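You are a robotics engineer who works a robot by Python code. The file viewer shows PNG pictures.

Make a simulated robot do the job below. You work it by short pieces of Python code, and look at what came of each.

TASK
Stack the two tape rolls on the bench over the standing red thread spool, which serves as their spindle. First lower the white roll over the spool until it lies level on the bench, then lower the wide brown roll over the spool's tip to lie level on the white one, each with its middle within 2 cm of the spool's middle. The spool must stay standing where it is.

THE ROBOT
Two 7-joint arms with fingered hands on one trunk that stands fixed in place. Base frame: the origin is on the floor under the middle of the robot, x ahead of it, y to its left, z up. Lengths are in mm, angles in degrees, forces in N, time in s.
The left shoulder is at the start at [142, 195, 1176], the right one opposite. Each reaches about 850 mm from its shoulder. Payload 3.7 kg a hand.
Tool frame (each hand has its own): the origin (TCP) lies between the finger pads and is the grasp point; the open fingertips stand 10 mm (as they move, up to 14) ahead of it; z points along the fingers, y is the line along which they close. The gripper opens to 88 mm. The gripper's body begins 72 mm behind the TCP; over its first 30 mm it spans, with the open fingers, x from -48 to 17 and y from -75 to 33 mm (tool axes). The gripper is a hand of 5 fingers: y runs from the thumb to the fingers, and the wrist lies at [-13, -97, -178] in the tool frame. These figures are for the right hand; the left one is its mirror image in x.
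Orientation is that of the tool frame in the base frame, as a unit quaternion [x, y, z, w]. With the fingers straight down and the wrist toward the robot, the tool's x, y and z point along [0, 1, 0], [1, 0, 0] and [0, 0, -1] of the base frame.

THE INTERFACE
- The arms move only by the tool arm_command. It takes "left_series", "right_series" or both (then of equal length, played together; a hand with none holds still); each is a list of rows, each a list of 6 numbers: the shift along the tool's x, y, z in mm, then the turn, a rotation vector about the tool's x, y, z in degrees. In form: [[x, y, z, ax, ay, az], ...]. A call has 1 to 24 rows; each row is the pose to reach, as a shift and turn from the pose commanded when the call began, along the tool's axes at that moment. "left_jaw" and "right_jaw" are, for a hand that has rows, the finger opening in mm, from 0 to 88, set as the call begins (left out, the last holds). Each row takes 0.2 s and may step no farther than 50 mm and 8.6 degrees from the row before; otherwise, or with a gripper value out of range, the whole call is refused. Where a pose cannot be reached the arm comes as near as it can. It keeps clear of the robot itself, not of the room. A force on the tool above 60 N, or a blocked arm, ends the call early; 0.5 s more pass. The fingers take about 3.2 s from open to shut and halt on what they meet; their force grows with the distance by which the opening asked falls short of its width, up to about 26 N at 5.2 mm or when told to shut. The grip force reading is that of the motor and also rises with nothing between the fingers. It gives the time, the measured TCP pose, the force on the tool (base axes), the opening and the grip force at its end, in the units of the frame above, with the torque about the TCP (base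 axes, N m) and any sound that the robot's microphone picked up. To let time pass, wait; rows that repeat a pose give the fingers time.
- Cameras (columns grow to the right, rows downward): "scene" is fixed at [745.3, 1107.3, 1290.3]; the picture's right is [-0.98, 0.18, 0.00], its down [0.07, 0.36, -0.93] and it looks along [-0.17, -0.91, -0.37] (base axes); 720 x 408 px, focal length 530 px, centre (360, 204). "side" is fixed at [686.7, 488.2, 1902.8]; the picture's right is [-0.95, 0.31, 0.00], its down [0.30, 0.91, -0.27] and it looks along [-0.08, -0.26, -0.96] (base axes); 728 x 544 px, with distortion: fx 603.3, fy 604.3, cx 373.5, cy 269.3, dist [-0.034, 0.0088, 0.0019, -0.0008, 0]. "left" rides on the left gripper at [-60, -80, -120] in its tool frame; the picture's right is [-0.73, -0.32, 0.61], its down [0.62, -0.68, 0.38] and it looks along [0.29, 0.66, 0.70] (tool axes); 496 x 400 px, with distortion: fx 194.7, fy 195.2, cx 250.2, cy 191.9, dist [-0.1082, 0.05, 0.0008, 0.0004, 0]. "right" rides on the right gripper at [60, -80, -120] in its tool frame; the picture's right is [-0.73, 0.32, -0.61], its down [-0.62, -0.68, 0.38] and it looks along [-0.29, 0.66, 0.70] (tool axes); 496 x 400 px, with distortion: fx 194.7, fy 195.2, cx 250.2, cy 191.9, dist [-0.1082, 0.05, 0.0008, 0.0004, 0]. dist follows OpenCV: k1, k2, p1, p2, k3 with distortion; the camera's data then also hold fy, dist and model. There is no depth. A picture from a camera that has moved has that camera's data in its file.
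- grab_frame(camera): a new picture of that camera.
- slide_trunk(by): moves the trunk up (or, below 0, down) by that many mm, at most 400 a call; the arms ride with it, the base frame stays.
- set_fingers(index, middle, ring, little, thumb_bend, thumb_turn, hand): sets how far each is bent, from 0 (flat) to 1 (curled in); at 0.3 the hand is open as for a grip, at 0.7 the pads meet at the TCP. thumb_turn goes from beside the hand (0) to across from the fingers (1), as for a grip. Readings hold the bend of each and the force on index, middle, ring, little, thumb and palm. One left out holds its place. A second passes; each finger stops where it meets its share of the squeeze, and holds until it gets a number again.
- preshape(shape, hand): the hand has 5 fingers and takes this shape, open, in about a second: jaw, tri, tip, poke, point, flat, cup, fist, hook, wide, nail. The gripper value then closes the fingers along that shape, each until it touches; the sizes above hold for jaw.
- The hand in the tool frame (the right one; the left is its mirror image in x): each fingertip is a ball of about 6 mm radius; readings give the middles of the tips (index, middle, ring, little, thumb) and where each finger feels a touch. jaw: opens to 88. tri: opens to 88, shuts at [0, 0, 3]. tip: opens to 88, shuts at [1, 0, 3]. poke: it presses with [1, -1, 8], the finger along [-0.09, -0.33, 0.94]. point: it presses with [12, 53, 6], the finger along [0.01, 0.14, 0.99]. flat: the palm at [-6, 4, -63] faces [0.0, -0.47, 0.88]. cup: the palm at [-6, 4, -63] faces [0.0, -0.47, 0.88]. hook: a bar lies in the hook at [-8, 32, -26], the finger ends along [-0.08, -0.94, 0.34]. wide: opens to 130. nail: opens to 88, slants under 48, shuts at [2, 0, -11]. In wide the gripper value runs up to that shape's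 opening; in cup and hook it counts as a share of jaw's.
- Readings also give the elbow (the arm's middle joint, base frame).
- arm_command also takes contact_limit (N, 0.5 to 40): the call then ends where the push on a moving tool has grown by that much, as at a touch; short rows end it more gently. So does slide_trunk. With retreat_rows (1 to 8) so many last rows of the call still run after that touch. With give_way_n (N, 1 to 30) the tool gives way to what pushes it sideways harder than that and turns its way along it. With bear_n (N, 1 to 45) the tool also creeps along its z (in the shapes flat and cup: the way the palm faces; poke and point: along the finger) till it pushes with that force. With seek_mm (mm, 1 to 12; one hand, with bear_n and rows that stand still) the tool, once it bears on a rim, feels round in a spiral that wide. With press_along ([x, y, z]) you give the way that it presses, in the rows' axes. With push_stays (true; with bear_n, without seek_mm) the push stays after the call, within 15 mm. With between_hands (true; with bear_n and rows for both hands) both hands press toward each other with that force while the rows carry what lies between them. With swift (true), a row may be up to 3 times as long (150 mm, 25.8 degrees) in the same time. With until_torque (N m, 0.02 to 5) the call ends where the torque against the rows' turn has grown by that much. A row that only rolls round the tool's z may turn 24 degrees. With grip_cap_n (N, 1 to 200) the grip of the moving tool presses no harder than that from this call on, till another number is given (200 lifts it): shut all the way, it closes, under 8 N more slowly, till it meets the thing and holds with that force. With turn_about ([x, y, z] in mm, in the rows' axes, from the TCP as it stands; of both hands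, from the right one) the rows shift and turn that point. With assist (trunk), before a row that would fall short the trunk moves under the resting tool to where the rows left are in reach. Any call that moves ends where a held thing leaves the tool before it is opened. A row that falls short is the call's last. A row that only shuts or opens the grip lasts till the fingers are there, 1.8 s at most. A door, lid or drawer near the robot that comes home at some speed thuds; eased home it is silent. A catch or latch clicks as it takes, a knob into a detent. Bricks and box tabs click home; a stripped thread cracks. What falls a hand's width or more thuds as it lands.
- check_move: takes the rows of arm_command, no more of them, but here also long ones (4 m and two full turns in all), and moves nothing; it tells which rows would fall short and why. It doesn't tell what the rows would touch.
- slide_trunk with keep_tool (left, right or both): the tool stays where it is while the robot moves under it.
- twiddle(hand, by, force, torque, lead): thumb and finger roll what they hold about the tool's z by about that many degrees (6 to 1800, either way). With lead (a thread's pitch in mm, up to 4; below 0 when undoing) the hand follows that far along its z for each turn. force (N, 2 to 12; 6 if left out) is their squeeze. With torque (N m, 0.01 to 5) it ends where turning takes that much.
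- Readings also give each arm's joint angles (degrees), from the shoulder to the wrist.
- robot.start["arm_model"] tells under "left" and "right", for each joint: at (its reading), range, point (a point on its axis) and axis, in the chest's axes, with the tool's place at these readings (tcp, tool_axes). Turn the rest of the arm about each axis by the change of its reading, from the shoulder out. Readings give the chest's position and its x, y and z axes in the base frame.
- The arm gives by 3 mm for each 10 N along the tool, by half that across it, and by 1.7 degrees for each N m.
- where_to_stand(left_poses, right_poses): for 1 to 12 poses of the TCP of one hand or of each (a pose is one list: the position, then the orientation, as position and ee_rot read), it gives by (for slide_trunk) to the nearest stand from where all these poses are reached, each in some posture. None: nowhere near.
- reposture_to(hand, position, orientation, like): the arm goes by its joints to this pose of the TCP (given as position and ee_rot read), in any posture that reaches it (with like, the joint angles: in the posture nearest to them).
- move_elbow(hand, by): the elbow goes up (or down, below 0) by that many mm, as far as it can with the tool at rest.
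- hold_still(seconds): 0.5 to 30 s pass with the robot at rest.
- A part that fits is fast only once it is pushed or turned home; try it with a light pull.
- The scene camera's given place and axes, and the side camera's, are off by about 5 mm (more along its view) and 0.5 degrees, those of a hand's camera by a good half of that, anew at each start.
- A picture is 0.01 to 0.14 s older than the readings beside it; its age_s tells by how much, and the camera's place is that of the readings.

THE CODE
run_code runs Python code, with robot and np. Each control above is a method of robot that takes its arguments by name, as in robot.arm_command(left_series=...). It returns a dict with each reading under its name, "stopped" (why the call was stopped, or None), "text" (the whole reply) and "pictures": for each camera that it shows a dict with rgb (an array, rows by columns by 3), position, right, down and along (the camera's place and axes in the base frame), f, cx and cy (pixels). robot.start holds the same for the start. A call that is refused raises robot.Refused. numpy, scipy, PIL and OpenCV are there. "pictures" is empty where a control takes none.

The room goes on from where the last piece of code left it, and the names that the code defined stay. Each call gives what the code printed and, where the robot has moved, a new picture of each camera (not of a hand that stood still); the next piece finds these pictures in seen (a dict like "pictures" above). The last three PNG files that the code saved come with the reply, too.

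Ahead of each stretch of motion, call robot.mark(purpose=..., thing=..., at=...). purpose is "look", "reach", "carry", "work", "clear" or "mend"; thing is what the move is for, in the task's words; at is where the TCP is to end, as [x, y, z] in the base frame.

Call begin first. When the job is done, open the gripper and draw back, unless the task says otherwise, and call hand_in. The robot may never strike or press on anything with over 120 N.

Request:
begin()

```text
The code runs in /workdir/runs/start0.
time_s: 0.0
left_position: [435.2, 410.3, 1169.2]
left_ee_rot: [0.707, 0.707, 0.001, 0.0]
left_force: [0.5, -0.5, -0.2]
left_ft_torque: [0.02, 0.0, 0.0]
left_grip_width: 87.8
left_finger_force: 0.0
left_shape: jaw
left_bend: [0.3, 0.3, 0.3, 0.3, 0.3, 0.97]
left_finger forces: [0.1, 0.0, 0.0, 0.0, 0.0, 0.1]
left_fingertips: [[-5.0, 49.3, 1.4], [8.9, 49.8, 3.3], [23.2, 49.8, -0.6], [35.6, 48.2, -15.9], [-0.8, -50.6, 1.3]]
left_joint angles: [27.4, 73.2, 41.6, 125.8, 85.1, -108.9, 25.4]
left_elbow: [174.1, 520.1, 1103.1]
right_position: [474.8, 32.1, 1113.9]
right_ee_rot: [0.707, 0.707, 0.001, -0.001]
right_force: [0.1, -0.1, 0.2]
right_ft_torque: [0.0, -0.04, 0.01]
right_grip_width: 87.8
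right_finger_force: 0.0
right_shape: jaw
right_bend: [0.3, 0.3, 0.3, 0.3, 0.3, 0.97]
right_finger forces: [0.0, 0.0, 0.0, 0.0, 0.1, 0.1]
right_fingertips: [[5.3, 48.3, 1.4], [-9.4, 49.8, 2.7], [-22.9, 50.0, -0.6], [-35.7, 47.8, -15.9], [0.6, -50.0, 1.4]]
right_joint angles: [112.3, 16.9, -70.4, 127.1, -111.4, 114.8, -80.0]
right_elbow: [465.7, -267.0, 1207.2]
trunk travel left (down, up): [-196.0, 219.0]
chest position: [122.4, 0.5, 1182.7]
chest axes: [[0.9507, 0.0004, -0.31], [-0.0004, 1.0, 0.0], [0.31, 0.0001, 0.9507]]
at 0 s; pictures: scene, right, left, side
```

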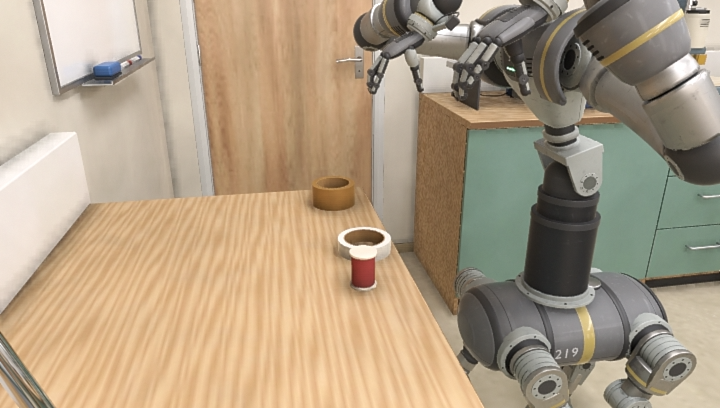

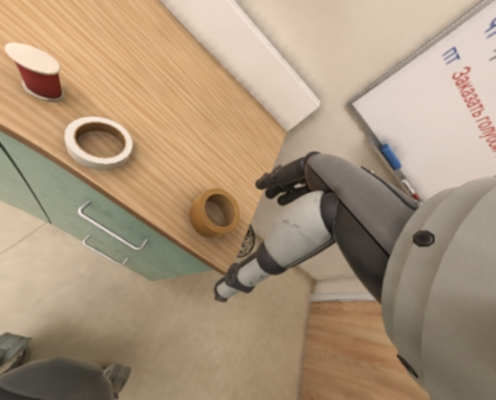

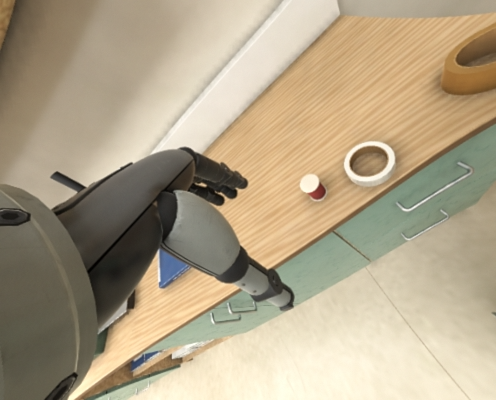

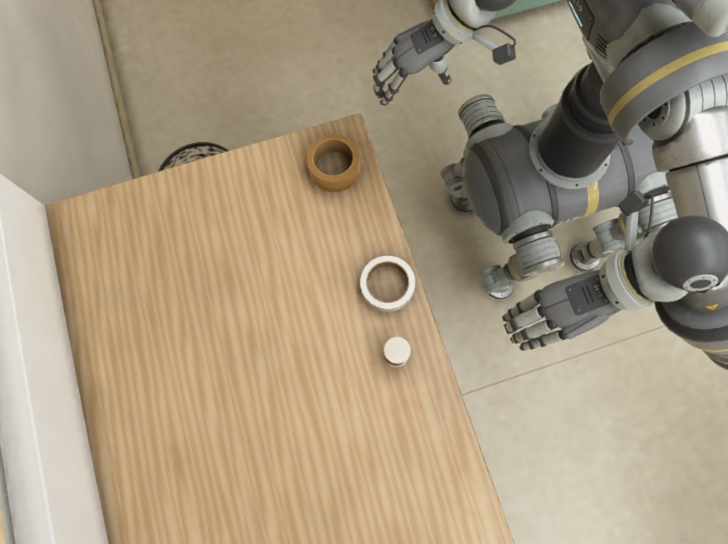

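```python
import numpy as np, cv2
from PIL import Image
S=robot.start
print(S.keys())
P=S['pictures']
for k,v in P.items():
    print(k,{a:(b if a!='rgb' else b.shape) for a,b in v.items()})
print(S['arm_model'])
def crop(p,box,s,name):
    im=Image.fromarray(p['rgb']).crop(box); im=im.resize((im.width*s,im.height*s),Image.BICUBIC); im.save(name)
crop(P['scene'],(290,160,420,310),7,'a.png')
crop(P['side'],(290,120,440,390),5,'b.png')
```

```text
dict_keys(['stopped', 'text', 'time_s', 'left_position', 'left_ee_rot', 'left_force', 'left_ft_torque', 'left_grip_width', 'left_finger_force', 'left_shape', 'left_bend', 'left_finger forces', 'left_fingertips', 'left_joint angles', 'left_elbow', 'right_position', 'right_ee_rot', 'right_force', 'right_ft_torque', 'right_grip_width', 'right_finger_force', 'right_shape', 'right_bend', 'right_finger forces', 'right_fingertips', 'right_joint angles', 'right_elbow', 'trunk travel left (down, up)', 'chest position', 'chest axes', 'pictures', 'arm_model'])
scene {'position': array([ 745.3, 1107.3, 1290.3]), 'right': array([-0.9841,  0.1778,  0.    ]), 'down': array([ 0.0655,  0.3625, -0.9297]), 'along': array([-0.1653, -0.9149, -0.3683]), 'f': 529.6, 'cx': 360.0, 'cy': 204.0, 'age_s': 0.089, 'rgb': (408, 720, 3)}
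right {'position': array([ 395. ,   90.9, 1235.7]), 'right': array([ 0.3228, -0.7259,  0.6073]), 'down': array([-0.6818, -0.6235, -0.3826]), 'along': array([ 0.6563, -0.2906, -0.6962]), 'f': 194.7, 'cx': 250.2, 'cy': 191.9, 'fy': 195.2, 'dist': array([-0.1082,  0.05  ,  0.0008,  0.0004,  0.    ]), 'model': 'radial', 'age_s': 0.034, 'rgb': (400, 496, 3)}
left {'position': array([ 356. ,  349.9, 1289.2]), 'right': array([-0.3212, -0.7268, -0.6072]), 'down': array([-0.6817,  0.6225, -0.3845]), 'along': array([ 0.6574,  0.2904, -0.6953]), 'f': 194.7, 'cx': 250.2, 'cy': 191.9, 'fy': 195.2, 'dist': array([-0.1082,  0.05  ,  0.0008,  0.0004,  0.    ]), 'model': 'radial', 'age_s': 0.015, 'rgb': (400, 496, 3)}
side {'position': array([ 686.7,  488.2, 1902.8]), 'right': array([-0.9507,  0.3101,  0.    ]), 'down': array([ 0.2983,  0.9147, -0.2726]), 'along': array([-0.0845, -0.2592, -0.9621]), 'f': 603.3, 'cx': 373.5, 'cy': 269.3, 'fy': 604.3, 'dist': array([-0.034 ,  0.0088,  0.0019, -0.0008,  0.    ]), 'model': 'radial', 'age_s': 0.054, 'rgb': (544, 728, 3)}
{'left': {'at': [27.36, 73.23, 41.6, 125.82, 85.07, -108.91, 25.36], 'range': [[-66.0, 170.0], [-23.0, 147.0], [-147.0, 147.0], [2.0, 144.0], [-164.0, 164.0], [-115.0, 115.0], [-172.0, 172.0]], 'point': [[20.0, 125.0, 0.0], [20.0, 195.0, 0.0], [33.2, 290.6, -25.6], [75.3, 519.4, -58.0], [107.1, 506.2, 38.8], [153.9, 421.7, 224.0], [199.0, 421.7, 192.5]], 'axis': [[0.0, -1.0, 0.0], [0.8881, 0.0, 0.4596], [-0.1326, -0.9575, 0.2563], [0.9187, -0.2158, -0.3307], [-0.224, 0.4049, -0.8865], [-0.245, -0.9038, -0.3509], [-0.8198, -0.0002, 0.5727]], 'slides': [False, False, False, False, False, False, False], 'tcp': [301.1, 409.1, 85.0], 'tool_axes': [[-0.0003, 1.0, -0.0002], [0.9507, 0.0004, 0.3101], [0.3101, -0.0001, -0.9507]]}, 'right':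 {'at': [112.33, 16.91, -70.43, 127.13, -111.38, 114.76, -79.97], 'range': [[-66.0, 170.0], [-23.0, 147.0], [-147.0, 147.0], [2.0, 144.0], [-164.0, 164.0], [-115.0, 115.0], [-172.0, 172.0]], 'point': [[20.0, -125.0, 0.0], [20.0, -195.0, 0.0], [108.4, -224.0, 36.3], [318.3, -264.8, 133.4], [299.1, -167.5, 160.5], [208.6, 19.3, 183.6], [253.7, 19.3, 152.1]], 'axis': [[0.0, -1.0, 0.0], [0.38, 0.0, -0.925], [0.885, -0.2909, 0.3636], [-0.4482, -0.3205, 0.8345], [-0.4335, 0.8943, 0.1107], [-0.5645, -0.1738, -0.8069], [0.8194, -0.0001, -0.5732]], 'slides': [False, False, False, False, False, False, False], 'tcp': [355.7, 31.9, 44.5], 'tool_axes': [[0.0003, 1.0, 0.0002], [0.9509, -0.0004, 0.3094], [0.3094, 0.0001, -0.9509]]}}
at 0 s; pictures: a.png, b.png
```

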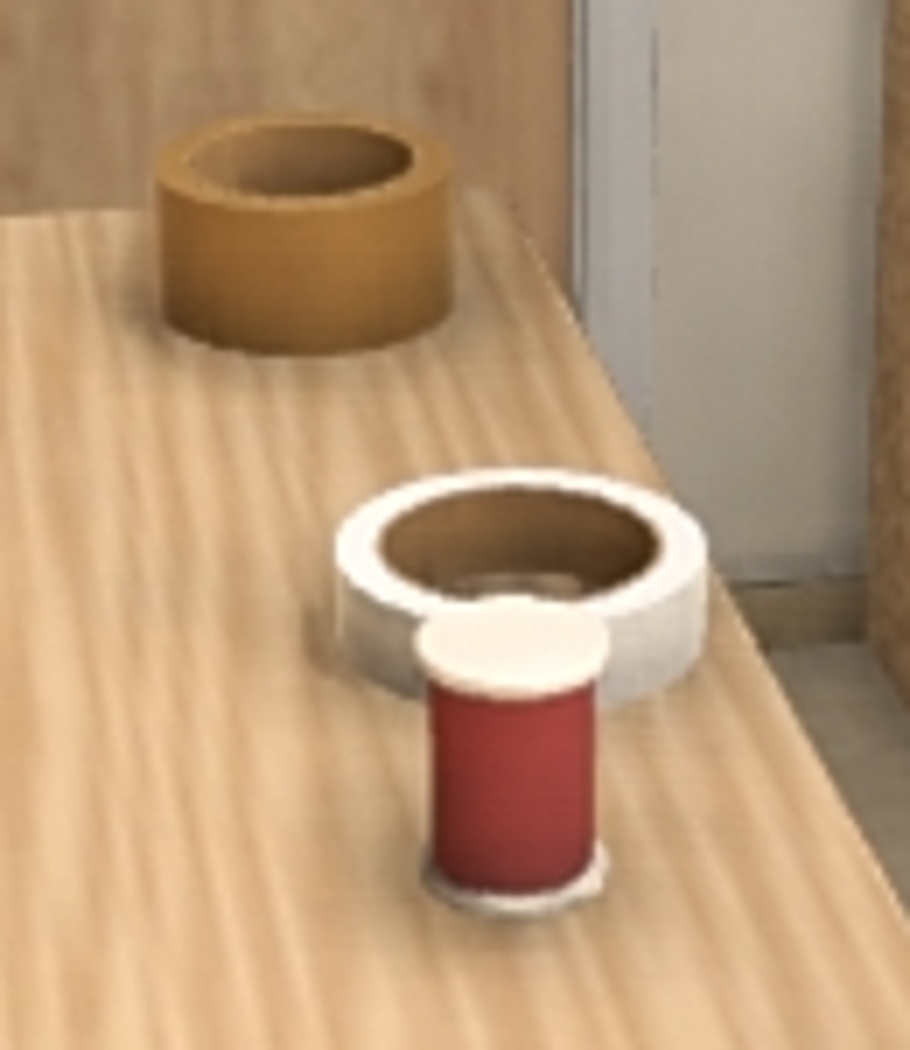

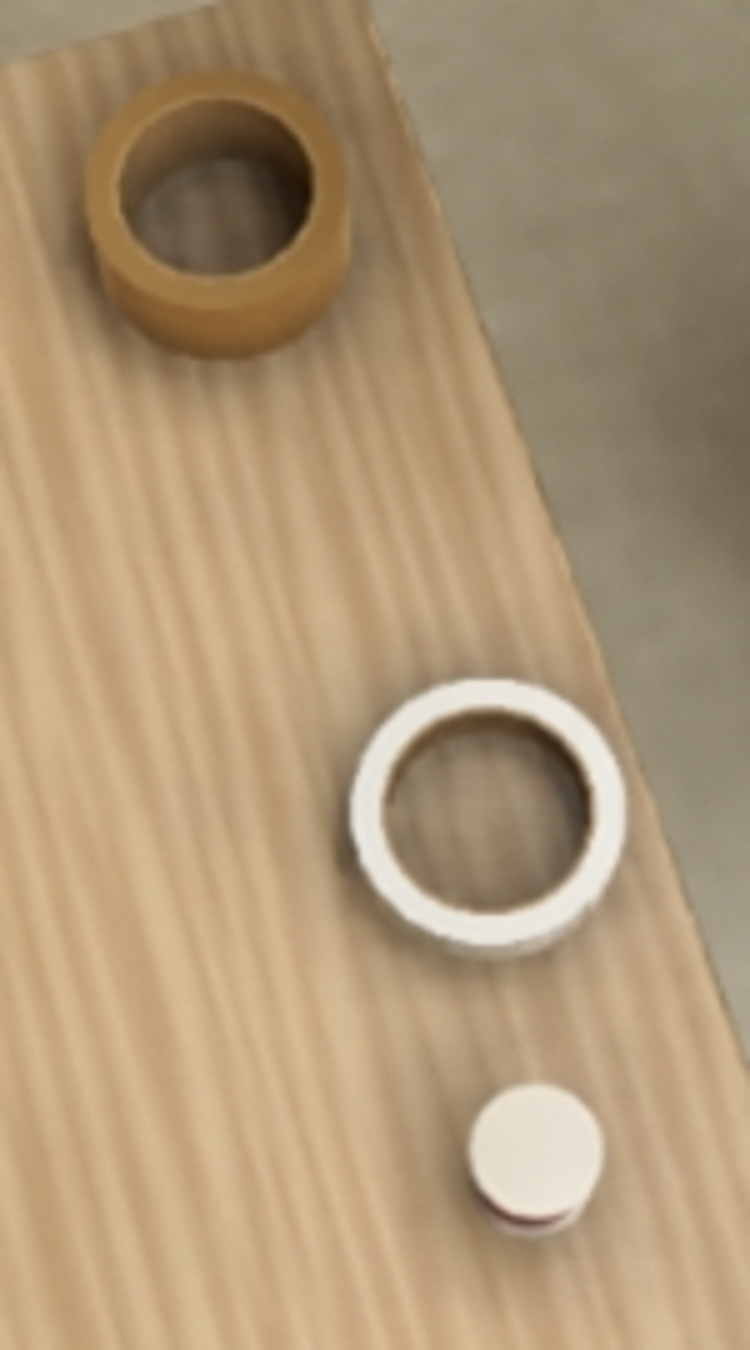

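```python
def camK(p):
    return np.array([[p['f'],0,p['cx']],[0,p.get('fy',p['f']),p['cy']],[0,0,1.]]), np.array(p.get('dist',np.zeros(5)),float)
def camR(p):
    R=np.array([p['right'],p['down'],p['along']],float)
    u,s,vt=np.linalg.svd(R); return u@vt
def ray(p,uv):
    K,d=camK(p)
    n=cv2.undistortPointsIter(np.array([[uv]],float),K,d,None,None,(3,100,1e-9))[0,0]
    v=camR(p).T@np.array([n[0],n[1],1]); return v/np.linalg.norm(v)
def proj(p,X):
    K,d=camK(p); X=np.atleast_2d(np.array(X,float))
    Xc=(X-p['position'])@camR(p).T
    return cv2.projectPoints(Xc,np.zeros(3),np.zeros(3),K,d)[0][:,0]
def tri(obs):
    A=np.zeros((3,3));b=np.zeros(3)
    for p,uv in obs:
        v=ray(p,uv);M=np.eye(3)-np.outer(v,v);A+=M;b+=M@p['position']
    X=np.linalg.solve(A,b)
    return X,[np.round(proj(p,X)[0]-uv,1) for p,uv in obs]
def onz(p,uv,z):
    v=ray(p,uv);return p['position']+v*(z-p['position'][2])/v[2]
crop(P['right'],(0,30,150,180),7,'a.png')
crop(P['right'],(170,170,270,270),9,'b.png')
crop(P['left'],(280,10,496,220),5,'c.png')
sc=lambda x,y:(290+x/7-.5,160+y/7-.5)
sd=lambda x,y:(290+x/5-.5,120+y/5-.5)
print(tri([(P['scene'],sc(512,645)),(P['side'],sd(536,1149)),(P['right'],(32,58)),(P['left'],(310,183.5))]))
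print(tri([(P['scene'],sc(521,546)),(P['side'],sd(488,811)),(P['right'],(99,141)),(P['left'],(370,162))]))
print(tri([(P['scene'],sc(302,160)),(P['side'],sd(218,188)),(P['right'],(218,209))]))
```

```text
(array([608.11674467, 367.08756369, 916.04478891]), [array([-0.5, -3. ]), array([-0.5,  2.5]), array([1.2, 3.7]), array([-0.1,  0.5])])
(array([581.89066669, 243.13535756, 879.33941847]), [array([-0. , -1.7]), array([-0.1,  1.1]), array([0.8, 2.4]), array([-1.4,  0.6])])
(array([ 6.06963726e+02, -4.96467522e-01,  9.04569647e+02]), [array([ 0. , -1.7]), array([-1.3,  2.7]), array([-0.3,  2.1])])
at 0 s; pictures: a.png, b.png, c.png
```

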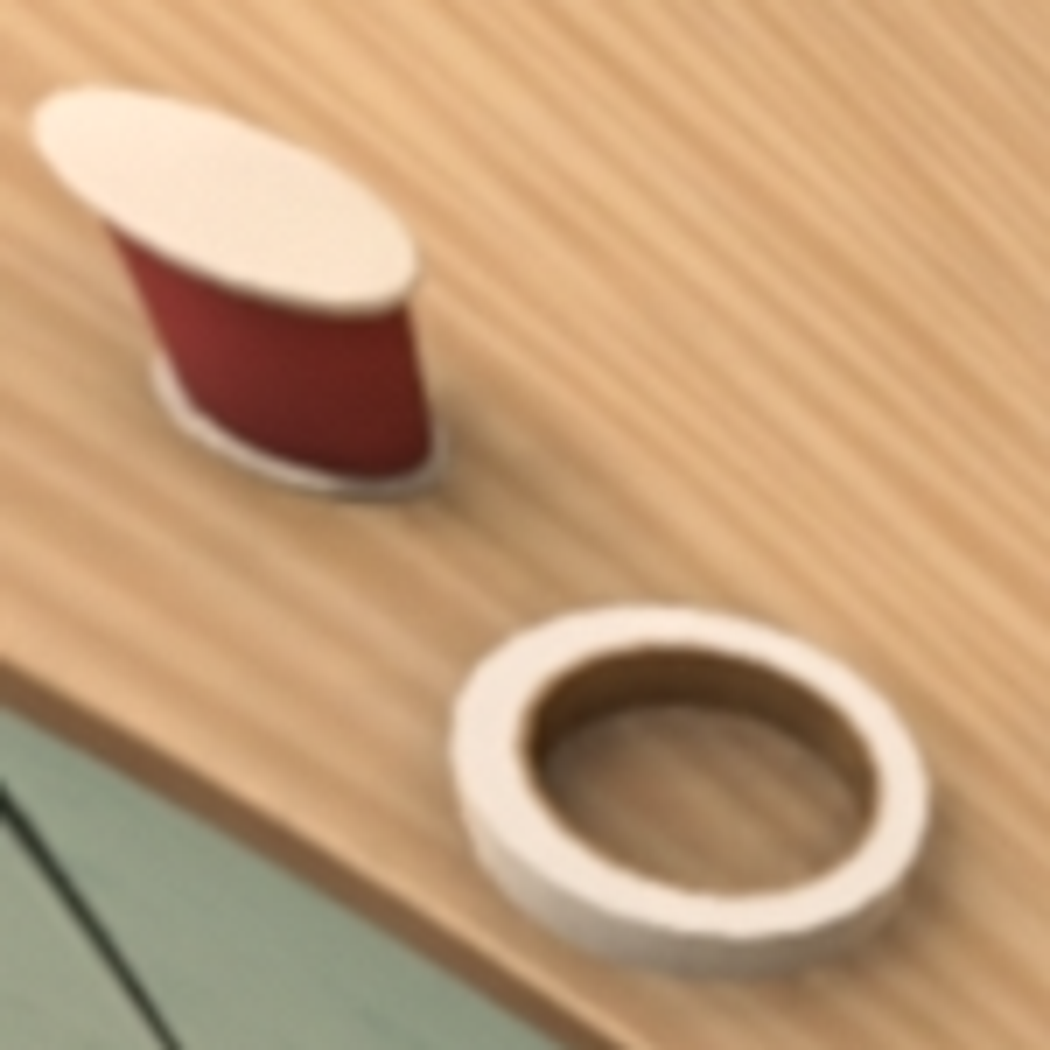

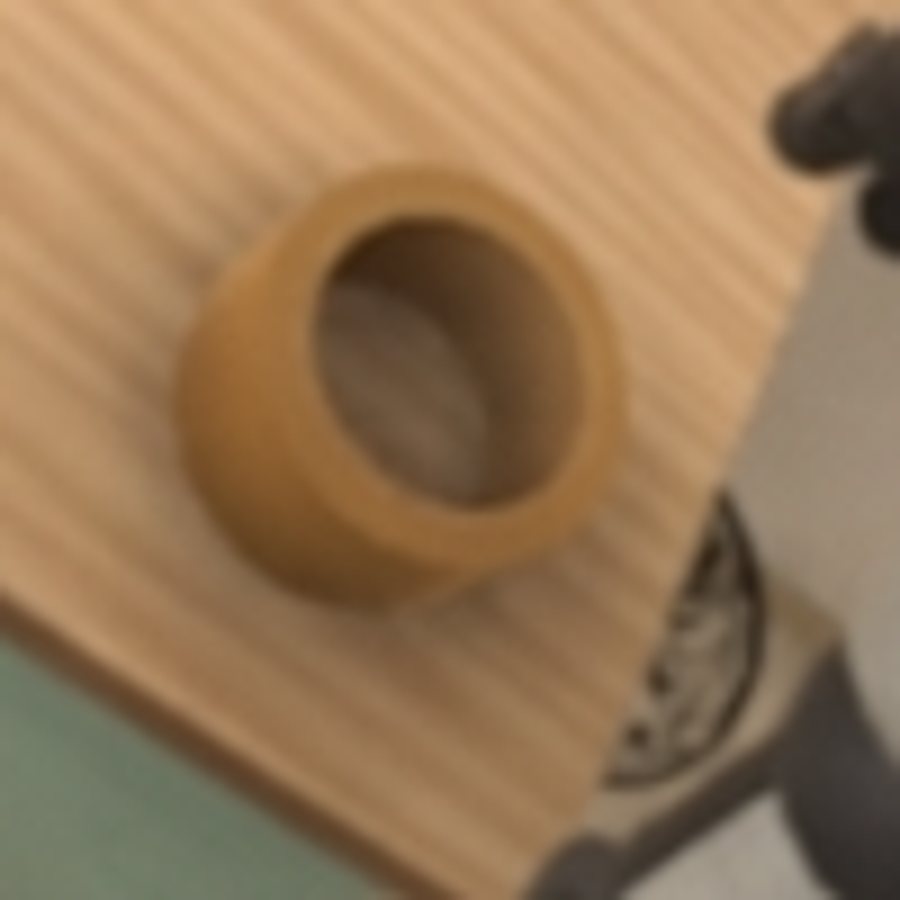

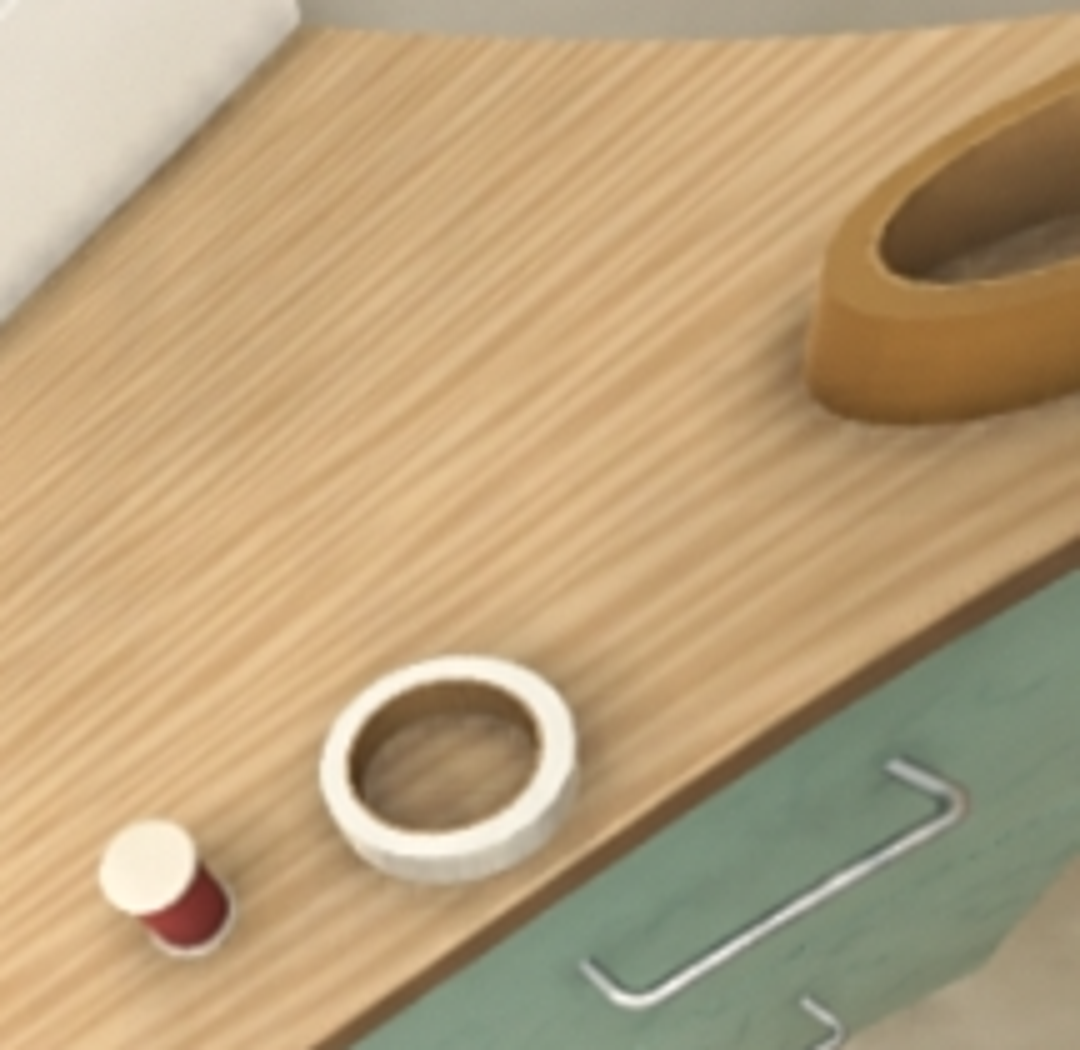

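```python
from scipy.optimize import least_squares
from scipy.spatial.transform import Rotation as Rot
def mk(x0,y0,s): return lambda pts:[(x0+x/s-.5,y0+y/s-.5) for x,y in pts]
fsc=mk(290,160,7);fsd=mk(290,120,5);fr1=mk(0,30,7);fr2=mk(170,170,9);fl=mk(280,10,5)
OBS=[
('scene','b_to',fsc([(156,168),(455,160),(302,112)])),
('scene','b_ti',fsc([(188,162),(414,157),(300,123),(300,195)])),
('scene','b_bo',fsc([(305,355),(200,335),(420,331)])),
('scene','w_to',fsc([(335,552),(709,546),(520,467),(400,608)])),
('scene','w_ti',fsc([(378,548),(662,543),(520,485)])),
('scene','w_bo',fsc([(380,686),(660,690)])),
('scene','s_t',fsc([(416,645),(609,642),(512,597)])),
('scene','s_b',fsc([(515,916),(424,875),(608,872)])),
('side','b_to',fsd([(86,190),(350,188),(218,69),(218,309)])),
('side','b_ti',fsd([(119,190),(315,186),(218,98),(215,277)])),
('side','b_bo',fsd([(222,360),(140,330),(310,325)])),
('side','w_to',fsd([(350,811),(627,811),(488,678),(488,945)])),
('side','w_ti',fsd([(383,811),(594,811),(488,708),(488,913)])),
('side','s_t',fsd([(469,1149),(603,1149),(536,1083),(536,1215)])),
('right','s_t',fr1([(31,125),(100,87),(250,125),(415,262),(350,303),(200,262)])),
('right','s_b',fr1([(350,500),(230,460),(152,378)])),
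('right','w_to',fr1([(451,745),(650,604),(929,800),(740,936)])),
('right','w_ti',fr1([(520,745),(670,641),(882,795),(730,898)])),
('right','w_bo',fr1([(730,975),(560,925)])),
('right','b_to',fr2([(420,163),(627,400),(480,568)])),
('right','b_ti',fr2([(315,330),(425,214),(587,400),(480,510)])),
('right','b_bo',fr2([(175,400),(350,607),(235,540)])),
('left','s_t',fl([(100,868),(150,820),(196,862),(146,911)])),
('left','s_b',fl([(190,958),(236,910)])),
('left','w_to',fl([(320,775),(455,655),(577,745),(440,858)])),
('left','w_ti',fl([(348,768),(455,678),(542,745),(432,833)])),
('left','w_bo',fl([(440,884)])),
('left','b_ti',fl([(878,245),(960,287)])),
('left','b_bo',fl([(900,424),(810,385)])),
]
names=['zt','sx','sy','sh','sr','wx','wy','wh','wro','wri','bx','by','bh','bro','bri']
x0=np.array([855,608,367,60,23,582,243,24,48,38,607,0,50,48,38.])
def circ(g,c):
    o=c[0]
    cx,cy=g[o+'x'],g[o+'y']
    z=g['zt']+(g[o+'h'] if c[2]=='t' else 0)
    r=g['sr'] if o=='s' else g[o+'r'+c[3]]
    return cx,cy,z,r
th=np.linspace(0,2*np.pi,361)
def cpts(cx,cy,z,r): return np.c_[cx+r*np.cos(th),cy+r*np.sin(th),np.full_like(th,z)]
def adj(p,d):
    q=dict(p);R=Rot.from_rotvec(np.radians(d[3:6])).as_matrix()@camR(p)
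    q['right'],q['down'],q['along']=R; q['position']=p['position']+camR(p).T@d[:3]; return q
def cdist(uv,pts):
    out=[]
    for pt in pts:
        a=uv[:-1];b=uv[1:];ab=b-a;t=np.clip(((pt-a)*ab).sum(1)/(ab**2).sum(1),0,1)
        e=pt-(a+ab*t[:,None]);dd=np.hypot(*e.T);i=dd.argmin()
        out.append(dd[i]*np.sign(ab[i,0]*e[i,1]-ab[i,1]*e[i,0]))
    return out
cams=['scene','side','right','left']
def res(x):
    g=dict(zip(names,x));r=[]
    C={c:adj(P[c],x[15+6*i:21+6*i]) for i,c in enumerate(cams)}
    for c,n,pts in OBS:
        r+=list(np.array(cdist(proj(C[c],cpts(*circ(g,n))),np.array(pts)))/0.4)
    for i,c in enumerate(cams):
        k=1 if i<2 else .55
        r+=list(x[15+6*i:21+6*i]/(k*np.array([3,3,5,.35,.35,.35])))
    return np.array(r)
sol=least_squares(res,np.r_[x0,np.zeros(24)],loss='soft_l1',diff_step=None)
cov=np.linalg.inv(sol.jac.T@sol.jac)
for n,v,s in zip(names,sol.x,np.sqrt(np.diag(cov))):print(n,round(v,1),round(s,1))
print(sol.x[15:].reshape(4,6).round(2), np.std(sol.fun))
G=dict(zip(names,sol.x));D={c:sol.x[15+6*i:21+6*i] for i,c in enumerate(cams)}
```

```text
zt 862.1 3.5
sx 610.1 2.5
sy 368.0 1.7
sh 58.3 0.7
sr 21.8 0.2
wx 585.7 2.5
wy 245.4 1.5
wh 23.7 0.6
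wro 48.6 0.3
wri 37.1 0.3
bx 609.2 2.8
by -2.3 2.4
bh 46.4 0.8
bro 47.8 0.4
bri 35.8 0.4
[[-1.36 -3.56  2.43 -0.21  0.1  -0.09]
 [-0.41  1.12 -9.39  0.15  0.16  0.22]
 [-0.49  0.56 -2.44  0.19 -0.02 -0.03]
 [ 0.47  0.05  5.52  0.13  0.01  0.2 ]] 0.690562620575675
at 0 s; pictures: none, as the robot has not moved
```

```python
R0=np.array([[0,1,0],[1,0,0],[0,0,-1.]]).T
def Ryaw(a): return Rot.from_euler('z',a,degrees=True).as_matrix()@R0
def pose(p,a): return list(map(float,p))+list(Rot.from_matrix(Ryaw(a)).as_quat())
last=S
def cur(h): return np.array(last[h+'_position'],float),Rot.from_quat(last[h+'_ee_rot']).as_matrix()
def rowsfor(h,poses,base=None):
    p0,Ra=base if base is not None else cur(h)
    return [list(map(float,np.r_[Ra.T@(np.array(p)-p0),np.degrees(Rot.from_matrix(Ra.T@R).as_rotvec())])) for p,R in poses]
for a in (0,-15):
    r=robot.check_move(left_series=rowsfor('left',[((586,241,960),Ryaw(a)),((586,241,876),Ryaw(a)),((586,241,960),Ryaw(a)),((610,364,960),Ryaw(a)),((610,364,876),Ryaw(a)),((610,364,980),Ryaw(a)),((450,560,1080),Ryaw(a))]))
    print(a,r['text'])
for a,b in ((0,30),(20,45),(30,60)):
    r=robot.check_move(right_series=rowsfor('right',[((609,2,980),Ryaw(a)),((609,2,890),Ryaw(a)),((609,2,980),Ryaw(a)),((610,370,980),Ryaw(b)),((610,370,912),Ryaw(b))]))
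    print(a,b,r['text'])
    print(robot.where_to_stand(right_poses=[pose((609,2,890),a),pose((610,370,980),b),pose((610,370,912),b)])['text'])
crop(P['scene'],(345,0,560,125),6,'a.png')
```

```text
0 every row is in reach
left fingertips at the last pose, as now bent (base frame): [[499.0, 554.0, 1078.0], [500.0, 568.0, 1077.0], [500.0, 582.0, 1080.0], [498.0, 595.0, 1096.0], [400.0, 559.0, 1079.0]]
-15 every row is in reach
left fingertips at the last pose, as now bent (base frame): [[496.0, 541.0, 1078.0], [501.0, 554.0, 1077.0], [505.0, 568.0, 1080.0], [506.0, 581.0, 1096.0], [402.0, 572.0, 1079.0]]
0 30 right hand would fall short: row 4, 5 (row 4: joint 2 at its end (1 is at the shoulder); short by 59.0 mm and 5.0 degrees; no clear posture reaches the last pose from here; it does with the tool turned by [29.0, -8.0, 0.0] degrees about the base axes; with assist the robot looks for a place from which the rows are in reach)
right fingertips at the last pose, as now bent (base frame): [[650.0, 398.0, 909.0], [658.0, 386.0, 908.0], [665.0, 374.0, 911.0], [670.0, 362.0, 927.0], [567.0, 344.0, 910.0]]
by: None
20 45 right hand would fall short: row 4, 5 (row 4: joint 2 at its end (1 is at the shoulder); short by 43.0 mm and 3.0 degrees; no clear posture reaches the last pose from here; it does with the tool turned by [30.0, 0.0, 0.0] degrees about the base axes; with assist the robot looks for a place from which the rows are in reach)
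right fingertips at the last pose, as now bent (base frame): [[641.0, 407.0, 909.0], [652.0, 398.0, 908.0], [662.0, 388.0, 911.0], [670.0, 378.0, 927.0], [575.0, 334.0, 910.0]]
by: None
30 60 right hand would fall short: row 4, 5 (row 4: joint 2 at its end (1 is at the shoulder); short by 39.0 mm and 3.0 degrees; no clear posture reaches the last pose from here; it does with the tool turned by [26.0, -15.0, 0.0] degrees about the base axes; with assist the robot looks for a place from which the rows are in reach)
right fingertips at the last pose, as now bent (base frame): [[630.0, 414.0, 909.0], [643.0, 408.0, 908.0], [655.0, 401.0, 911.0], [665.0, 393.0, 927.0], [585.0, 326.0, 910.0]]
by: None
at 0 s; pictures: scene, side, a.png
```

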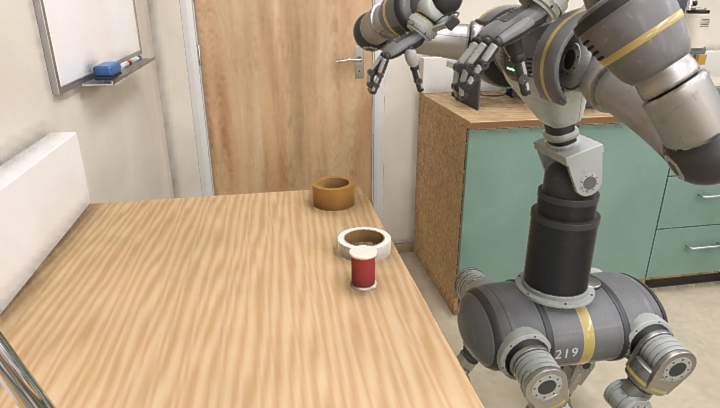

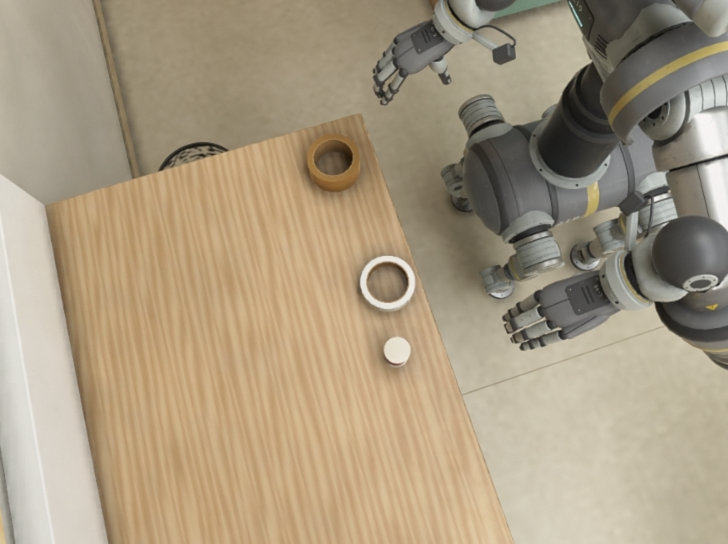

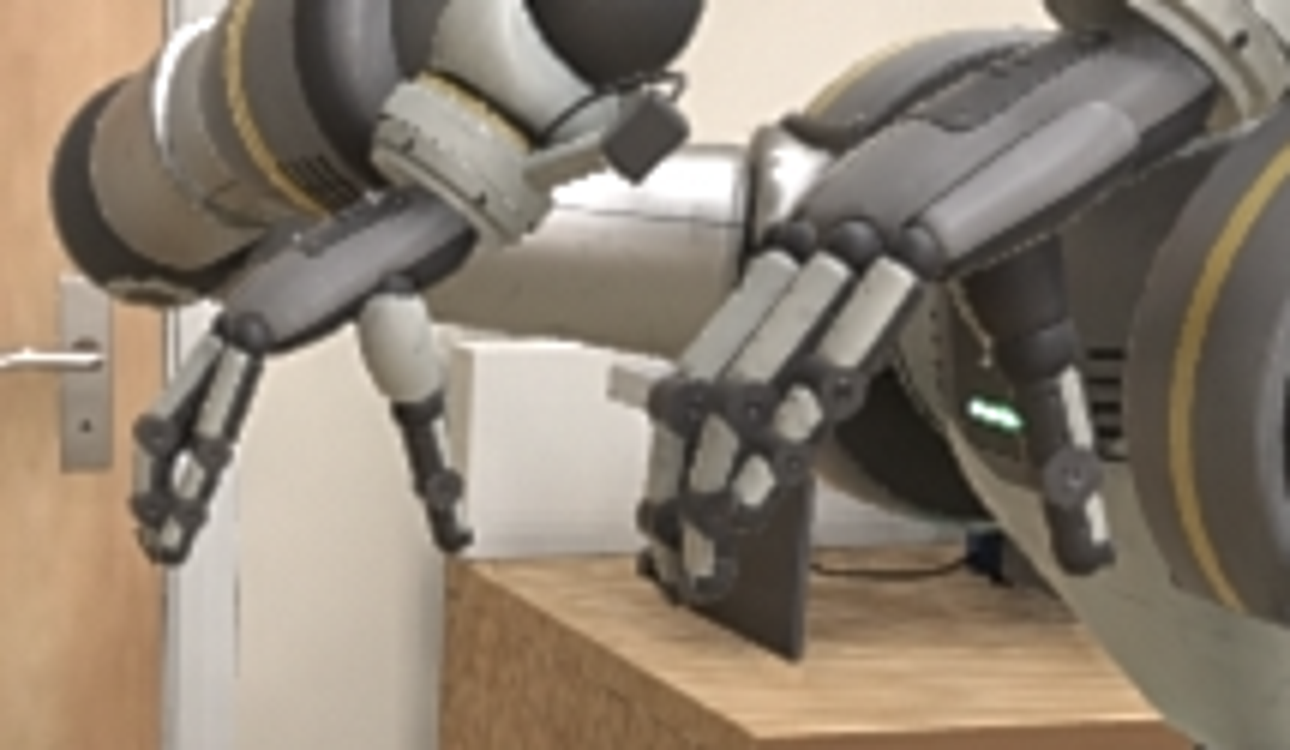

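```python
for a in (0,-20,-35):
    L=[((586,241,940),Ryaw(0)),((586,241,876),Ryaw(0)),((610,364,960),Ryaw(0)),((610,364,876),Ryaw(0)),((610,364,970),Ryaw(0)),((609,-6,970),Ryaw(a)),((609,-6,895),Ryaw(a)),((609,-6,985),Ryaw(a)),((610,364,985),Ryaw(0)),((610,364,918),Ryaw(0))]
    Rr=[((440,-280,1130),Ryaw(0))]*len(L)
    r=robot.check_move(left_series=rowsfor('left',L),right_series=rowsfor('right',Rr))
    print(a,r['text']); 
print(r.keys())
```

```text
0 right hand would fall short: row 1, 2 (row 1: joint 4 at its end (1 is at the shoulder); short by 145.0 mm and 0.0 degrees; another posture of the arm reaches the last pose; with assist the robot looks for a place from which the rows are in reach)
left fingertips at the last pose, as now bent (base frame): [[659.0, 357.0, 916.0], [660.0, 371.0, 915.0], [660.0, 385.0, 918.0], [658.0, 398.0, 934.0], [560.0, 362.0, 917.0]]
right fingertips at the last pose, as now bent (base frame): [[489.0, -275.0, 1129.0], [490.0, -289.0, 1128.0], [490.0, -303.0, 1131.0], [488.0, -316.0, 1147.0], [390.0, -280.0, 1130.0]]
-20 right hand would fall short: row 1, 2 (row 1: joint 4 at its end (1 is at the shoulder); short by 145.0 mm and 0.0 degrees; another posture of the arm reaches the last pose; with assist the robot looks for a place from which the rows are in reach)
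left fingertips at the last pose, as now bent (base frame): [[659.0, 357.0, 916.0], [660.0, 371.0, 915.0], [660.0, 385.0, 918.0], [658.0, 398.0, 934.0], [560.0, 362.0, 917.0]]
right fingertips at the last pose, as now bent (base frame): [[489.0, -275.0, 1129.0], [490.0, -289.0, 1128.0], [490.0, -303.0, 1131.0], [488.0, -316.0, 1147.0], [390.0, -280.0, 1130.0]]
-35 right hand would fall short: row 1, 2 (row 1: joint 4 at its end (1 is at the shoulder); short by 145.0 mm and 0.0 degrees; another posture of the arm reaches the last pose; with assist the robot looks for a place from which the rows are in reach)
left fingertips at the last pose, as now bent (base frame): [[659.0, 357.0, 916.0], [660.0, 371.0, 915.0], [660.0, 385.0, 918.0], [658.0, 398.0, 934.0], [560.0, 362.0, 917.0]]
right fingertips at the last pose, as now bent (base frame): [[489.0, -275.0, 1129.0], [490.0, -289.0, 1128.0], [490.0, -303.0, 1131.0], [488.0, -316.0, 1147.0], [390.0, -280.0, 1130.0]]
dict_keys(['stopped', 'text', 'right hand would fall short', 'left fingertips at the last pose, as now bent (base frame)', 'right fingertips at the last pose, as now bent (base frame)', 'pictures'])
at 0 s; pictures: scene, side
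```

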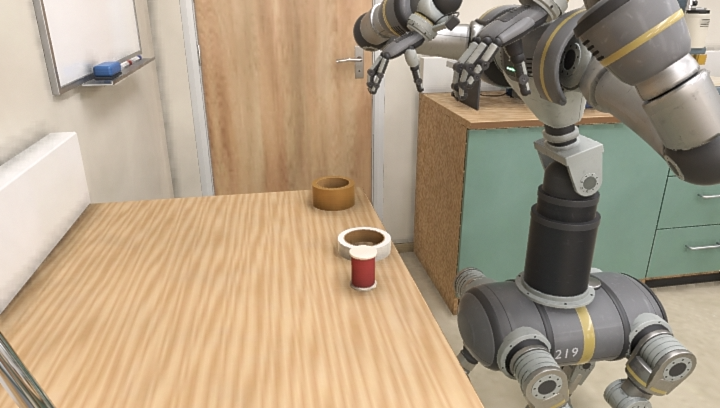

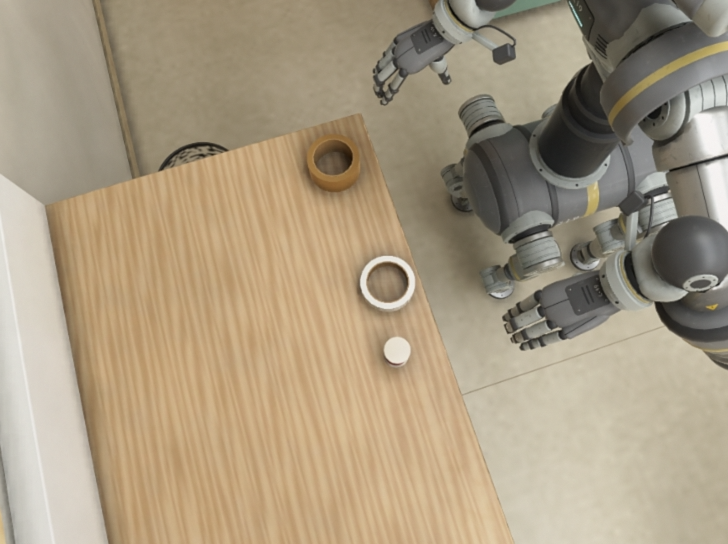

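```python
print('cabinet',onz(P['scene'],(470,125),900),onz(P['scene'],(640,318),0))
p0,_=cur('right')
for tgt,a in (((540,-260,1114),-30),((540,-260,1114),0),((520,-260,1080),0),((520,-260,1100),-15)):
    Rr=[(p0+(np.array(tgt)-p0)*t,Ryaw(a*t)) for t in np.linspace(0.1,1,10)]
    r=robot.check_move(right_series=rowsfor('right',Rr)); print(tgt,a,r['text'].split('\n')[0])
```

```text
cabinet [ 100.39021085 -476.71669824  900.        ] [-778.8404766  -578.86921201    0.        ]
(540, -260, 1114) -30 every row is in reach
(540, -260, 1114) 0 every row is in reach
(520, -260, 1080) 0 every row is in reach
(520, -260, 1100) -15 every row is in reach
at 0 s; pictures: scene, side
```

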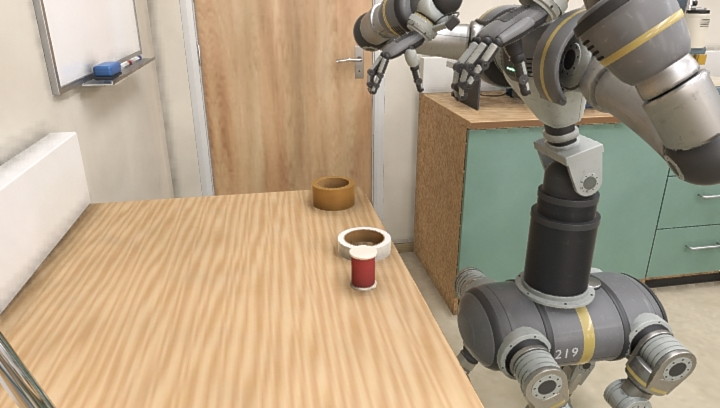

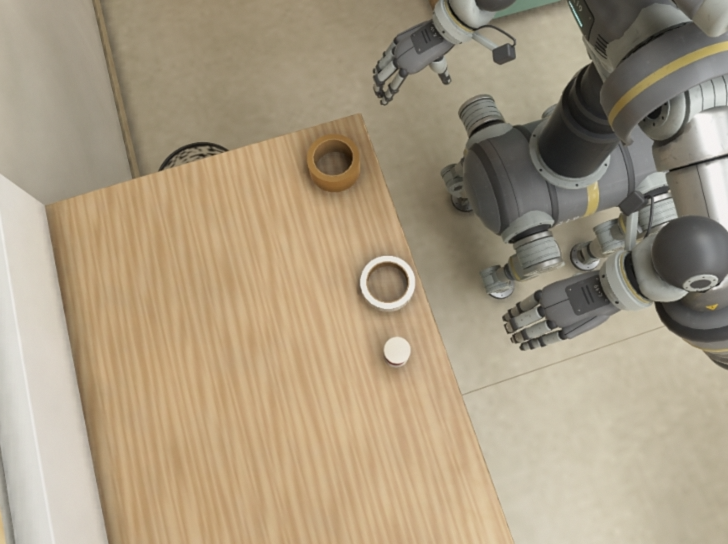

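```python
from math import comb
from scipy.spatial.transform import Slerp
CMD={h:cur(h) for h in ('left','right')}
def path(h,ctrl,Rend,n,ease=True):
    p0,Ra=CMD[h]
    C=np.array([p0]+[np.array(c,float) for c in ctrl]);k=len(C)-1
    u=np.linspace(0,1,400)
    B=sum(comb(k,i)*(u**i*(1-u)**(k-i))[:,None]*C[i] for i in range(k+1))
    s=np.r_[0,np.cumsum(np.linalg.norm(np.diff(B,axis=0),axis=1))]+1e-9*u
    t=np.arange(1,n+1)/n
    e=0.75*(0.5-0.5*np.cos(np.pi*t))+0.25*t if ease else t
    sl=Slerp([0,1],Rot.from_matrix([Ra,Rend]))
    return [(np.array([np.interp(x*s[-1],s,B[:,j]) for j in range(3)]),sl(min(x,1)).as_matrix()) for x in e]
def go(paths,**kw):
    global last
    args={h+'_series':rowsfor(h,ps,CMD[h]) for h,ps in paths.items()}
    r=robot.arm_command(**args,**kw)
    last={**last,**r}
    for h,ps in paths.items():
        CMD[h]=ps[-1] if not r['stopped'] else cur(h)
    print('\n'.join(l for l in r['text'].split('\n') if not l.startswith('right_') or 'right' in paths))
    return r
robot.mark(purpose='reach',thing='white tape roll',at=[586,241,876])
r=robot.preshape(shape='wide',hand='left'); last={**last,**r}
print(r['left_fingertips'],r['left_grip_width'])
r=go({'left':path('left',[(586,241,1040),(586,241,935)],Ryaw(0),12)})
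```

```text
[[-5.2, 68.8, -10.8], [9.5, 68.1, -8.8], [23.0, 67.8, -10.8], [36.2, 60.5, -27.0], [0.9, -70.3, -11.7]] 127.3
time_s: 3.7
left_position: [584.2, 239.8, 933.8]
left_ee_rot: [0.706, 0.708, 0.0, 0.0]
left_force: [0.7, 0.3, -0.7]
left_ft_torque: [0.04, 0.0, -0.01]
left_grip_width: 130.1
left_finger_force: 0.0
left_shape: wide
left_bend: [0.13, 0.15, 0.12, 0.0, 0.0, 1.0]
left_finger forces: [0.1, 0.0, 0.0, 0.0, 0.0, 0.1]
left_fingertips: [[-5.3, 69.8, -13.7], [9.3, 71.8, -11.2], [23.2, 71.0, -14.8], [38.0, 64.5, -31.2], [0.1, -71.1, -13.3]]
left_joint angles: [-34.4, 126.8, 30.8, 123.5, 47.9, -44.3, 88.6]
left_elbow: [326.3, 451.2, 1283.8]
left joints allow a turn about the tool's z of: [40.0, -120.0]
trunk travel left (down, up): [-196.0, 219.0]
chest position: [122.9, -0.3, 1181.1]
chest axes: [[0.9502, 0.0, -0.3116], [0.0, 1.0, 0.0], [0.3116, 0.0, 0.9502]]
at 4 s; pictures: scene, left, side
```

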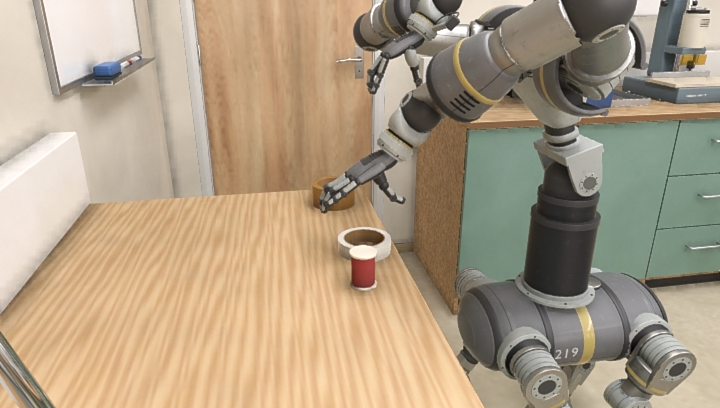

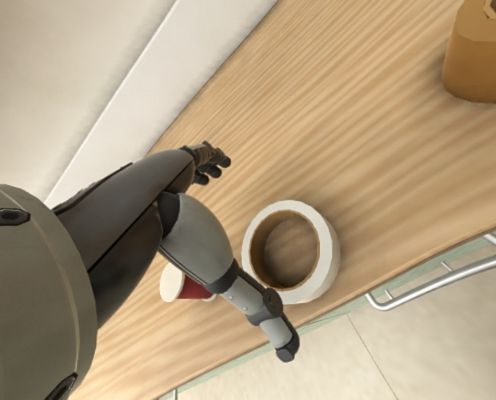

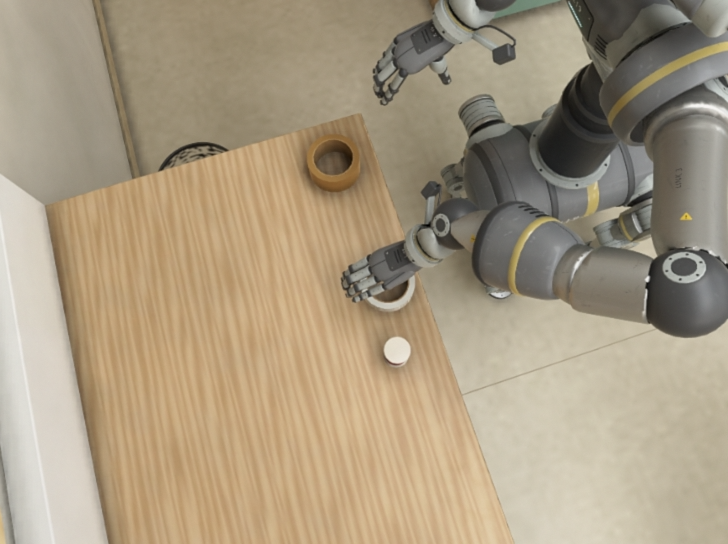

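```python
V={c:P[c] for c in cams}; V['left1']=seen['left']; V['scene1']=seen['scene']; V['side1']=seen['side']; ST1=dict(last)
def overlay(p,cam,box,s,name,cs,g=None,pts=None):
    g=g or G
    im=Image.fromarray(p['rgb']).crop(box); im=np.array(im.resize((im.width*s,im.height*s),Image.BICUBIC))
    q=adj(p,D[cam])
    for c in cs:
        uv=(proj(q,cpts(*circ(g,c)) if isinstance(c,str) else c)+.5-np.array(box[:2]))*s
        for a in uv[::6]: cv2.circle(im,(int(a[0]),int(a[1])),1,(0,255,0),-1)
    if pts is not None:
        for a in (proj(q,pts)+.5-np.array(box[:2]))*s: cv2.circle(im,(int(a[0]),int(a[1])),3,(0,255,255),-1)
    Image.fromarray(im).save(name)
def tips():
    p,R=cur('left'); return p+np.array(last['left_fingertips'])@R.T
overlay(V['left1'],'left',(150,130,360,370),5,'a.png',['w_to','w_ti','w_bo','w_bi','s_t','s_b'],pts=tips())
overlay(V['scene1'],'scene',(290,160,420,310),7,'b.png',['w_to','w_ti','s_t','s_b'],pts=tips())
overlay(V['left1'],'left',(416,0,496,120),8,'c.png',['b_to','b_bo'])
```

```text
at 4 s; pictures: a.png, b.png, c.png
```

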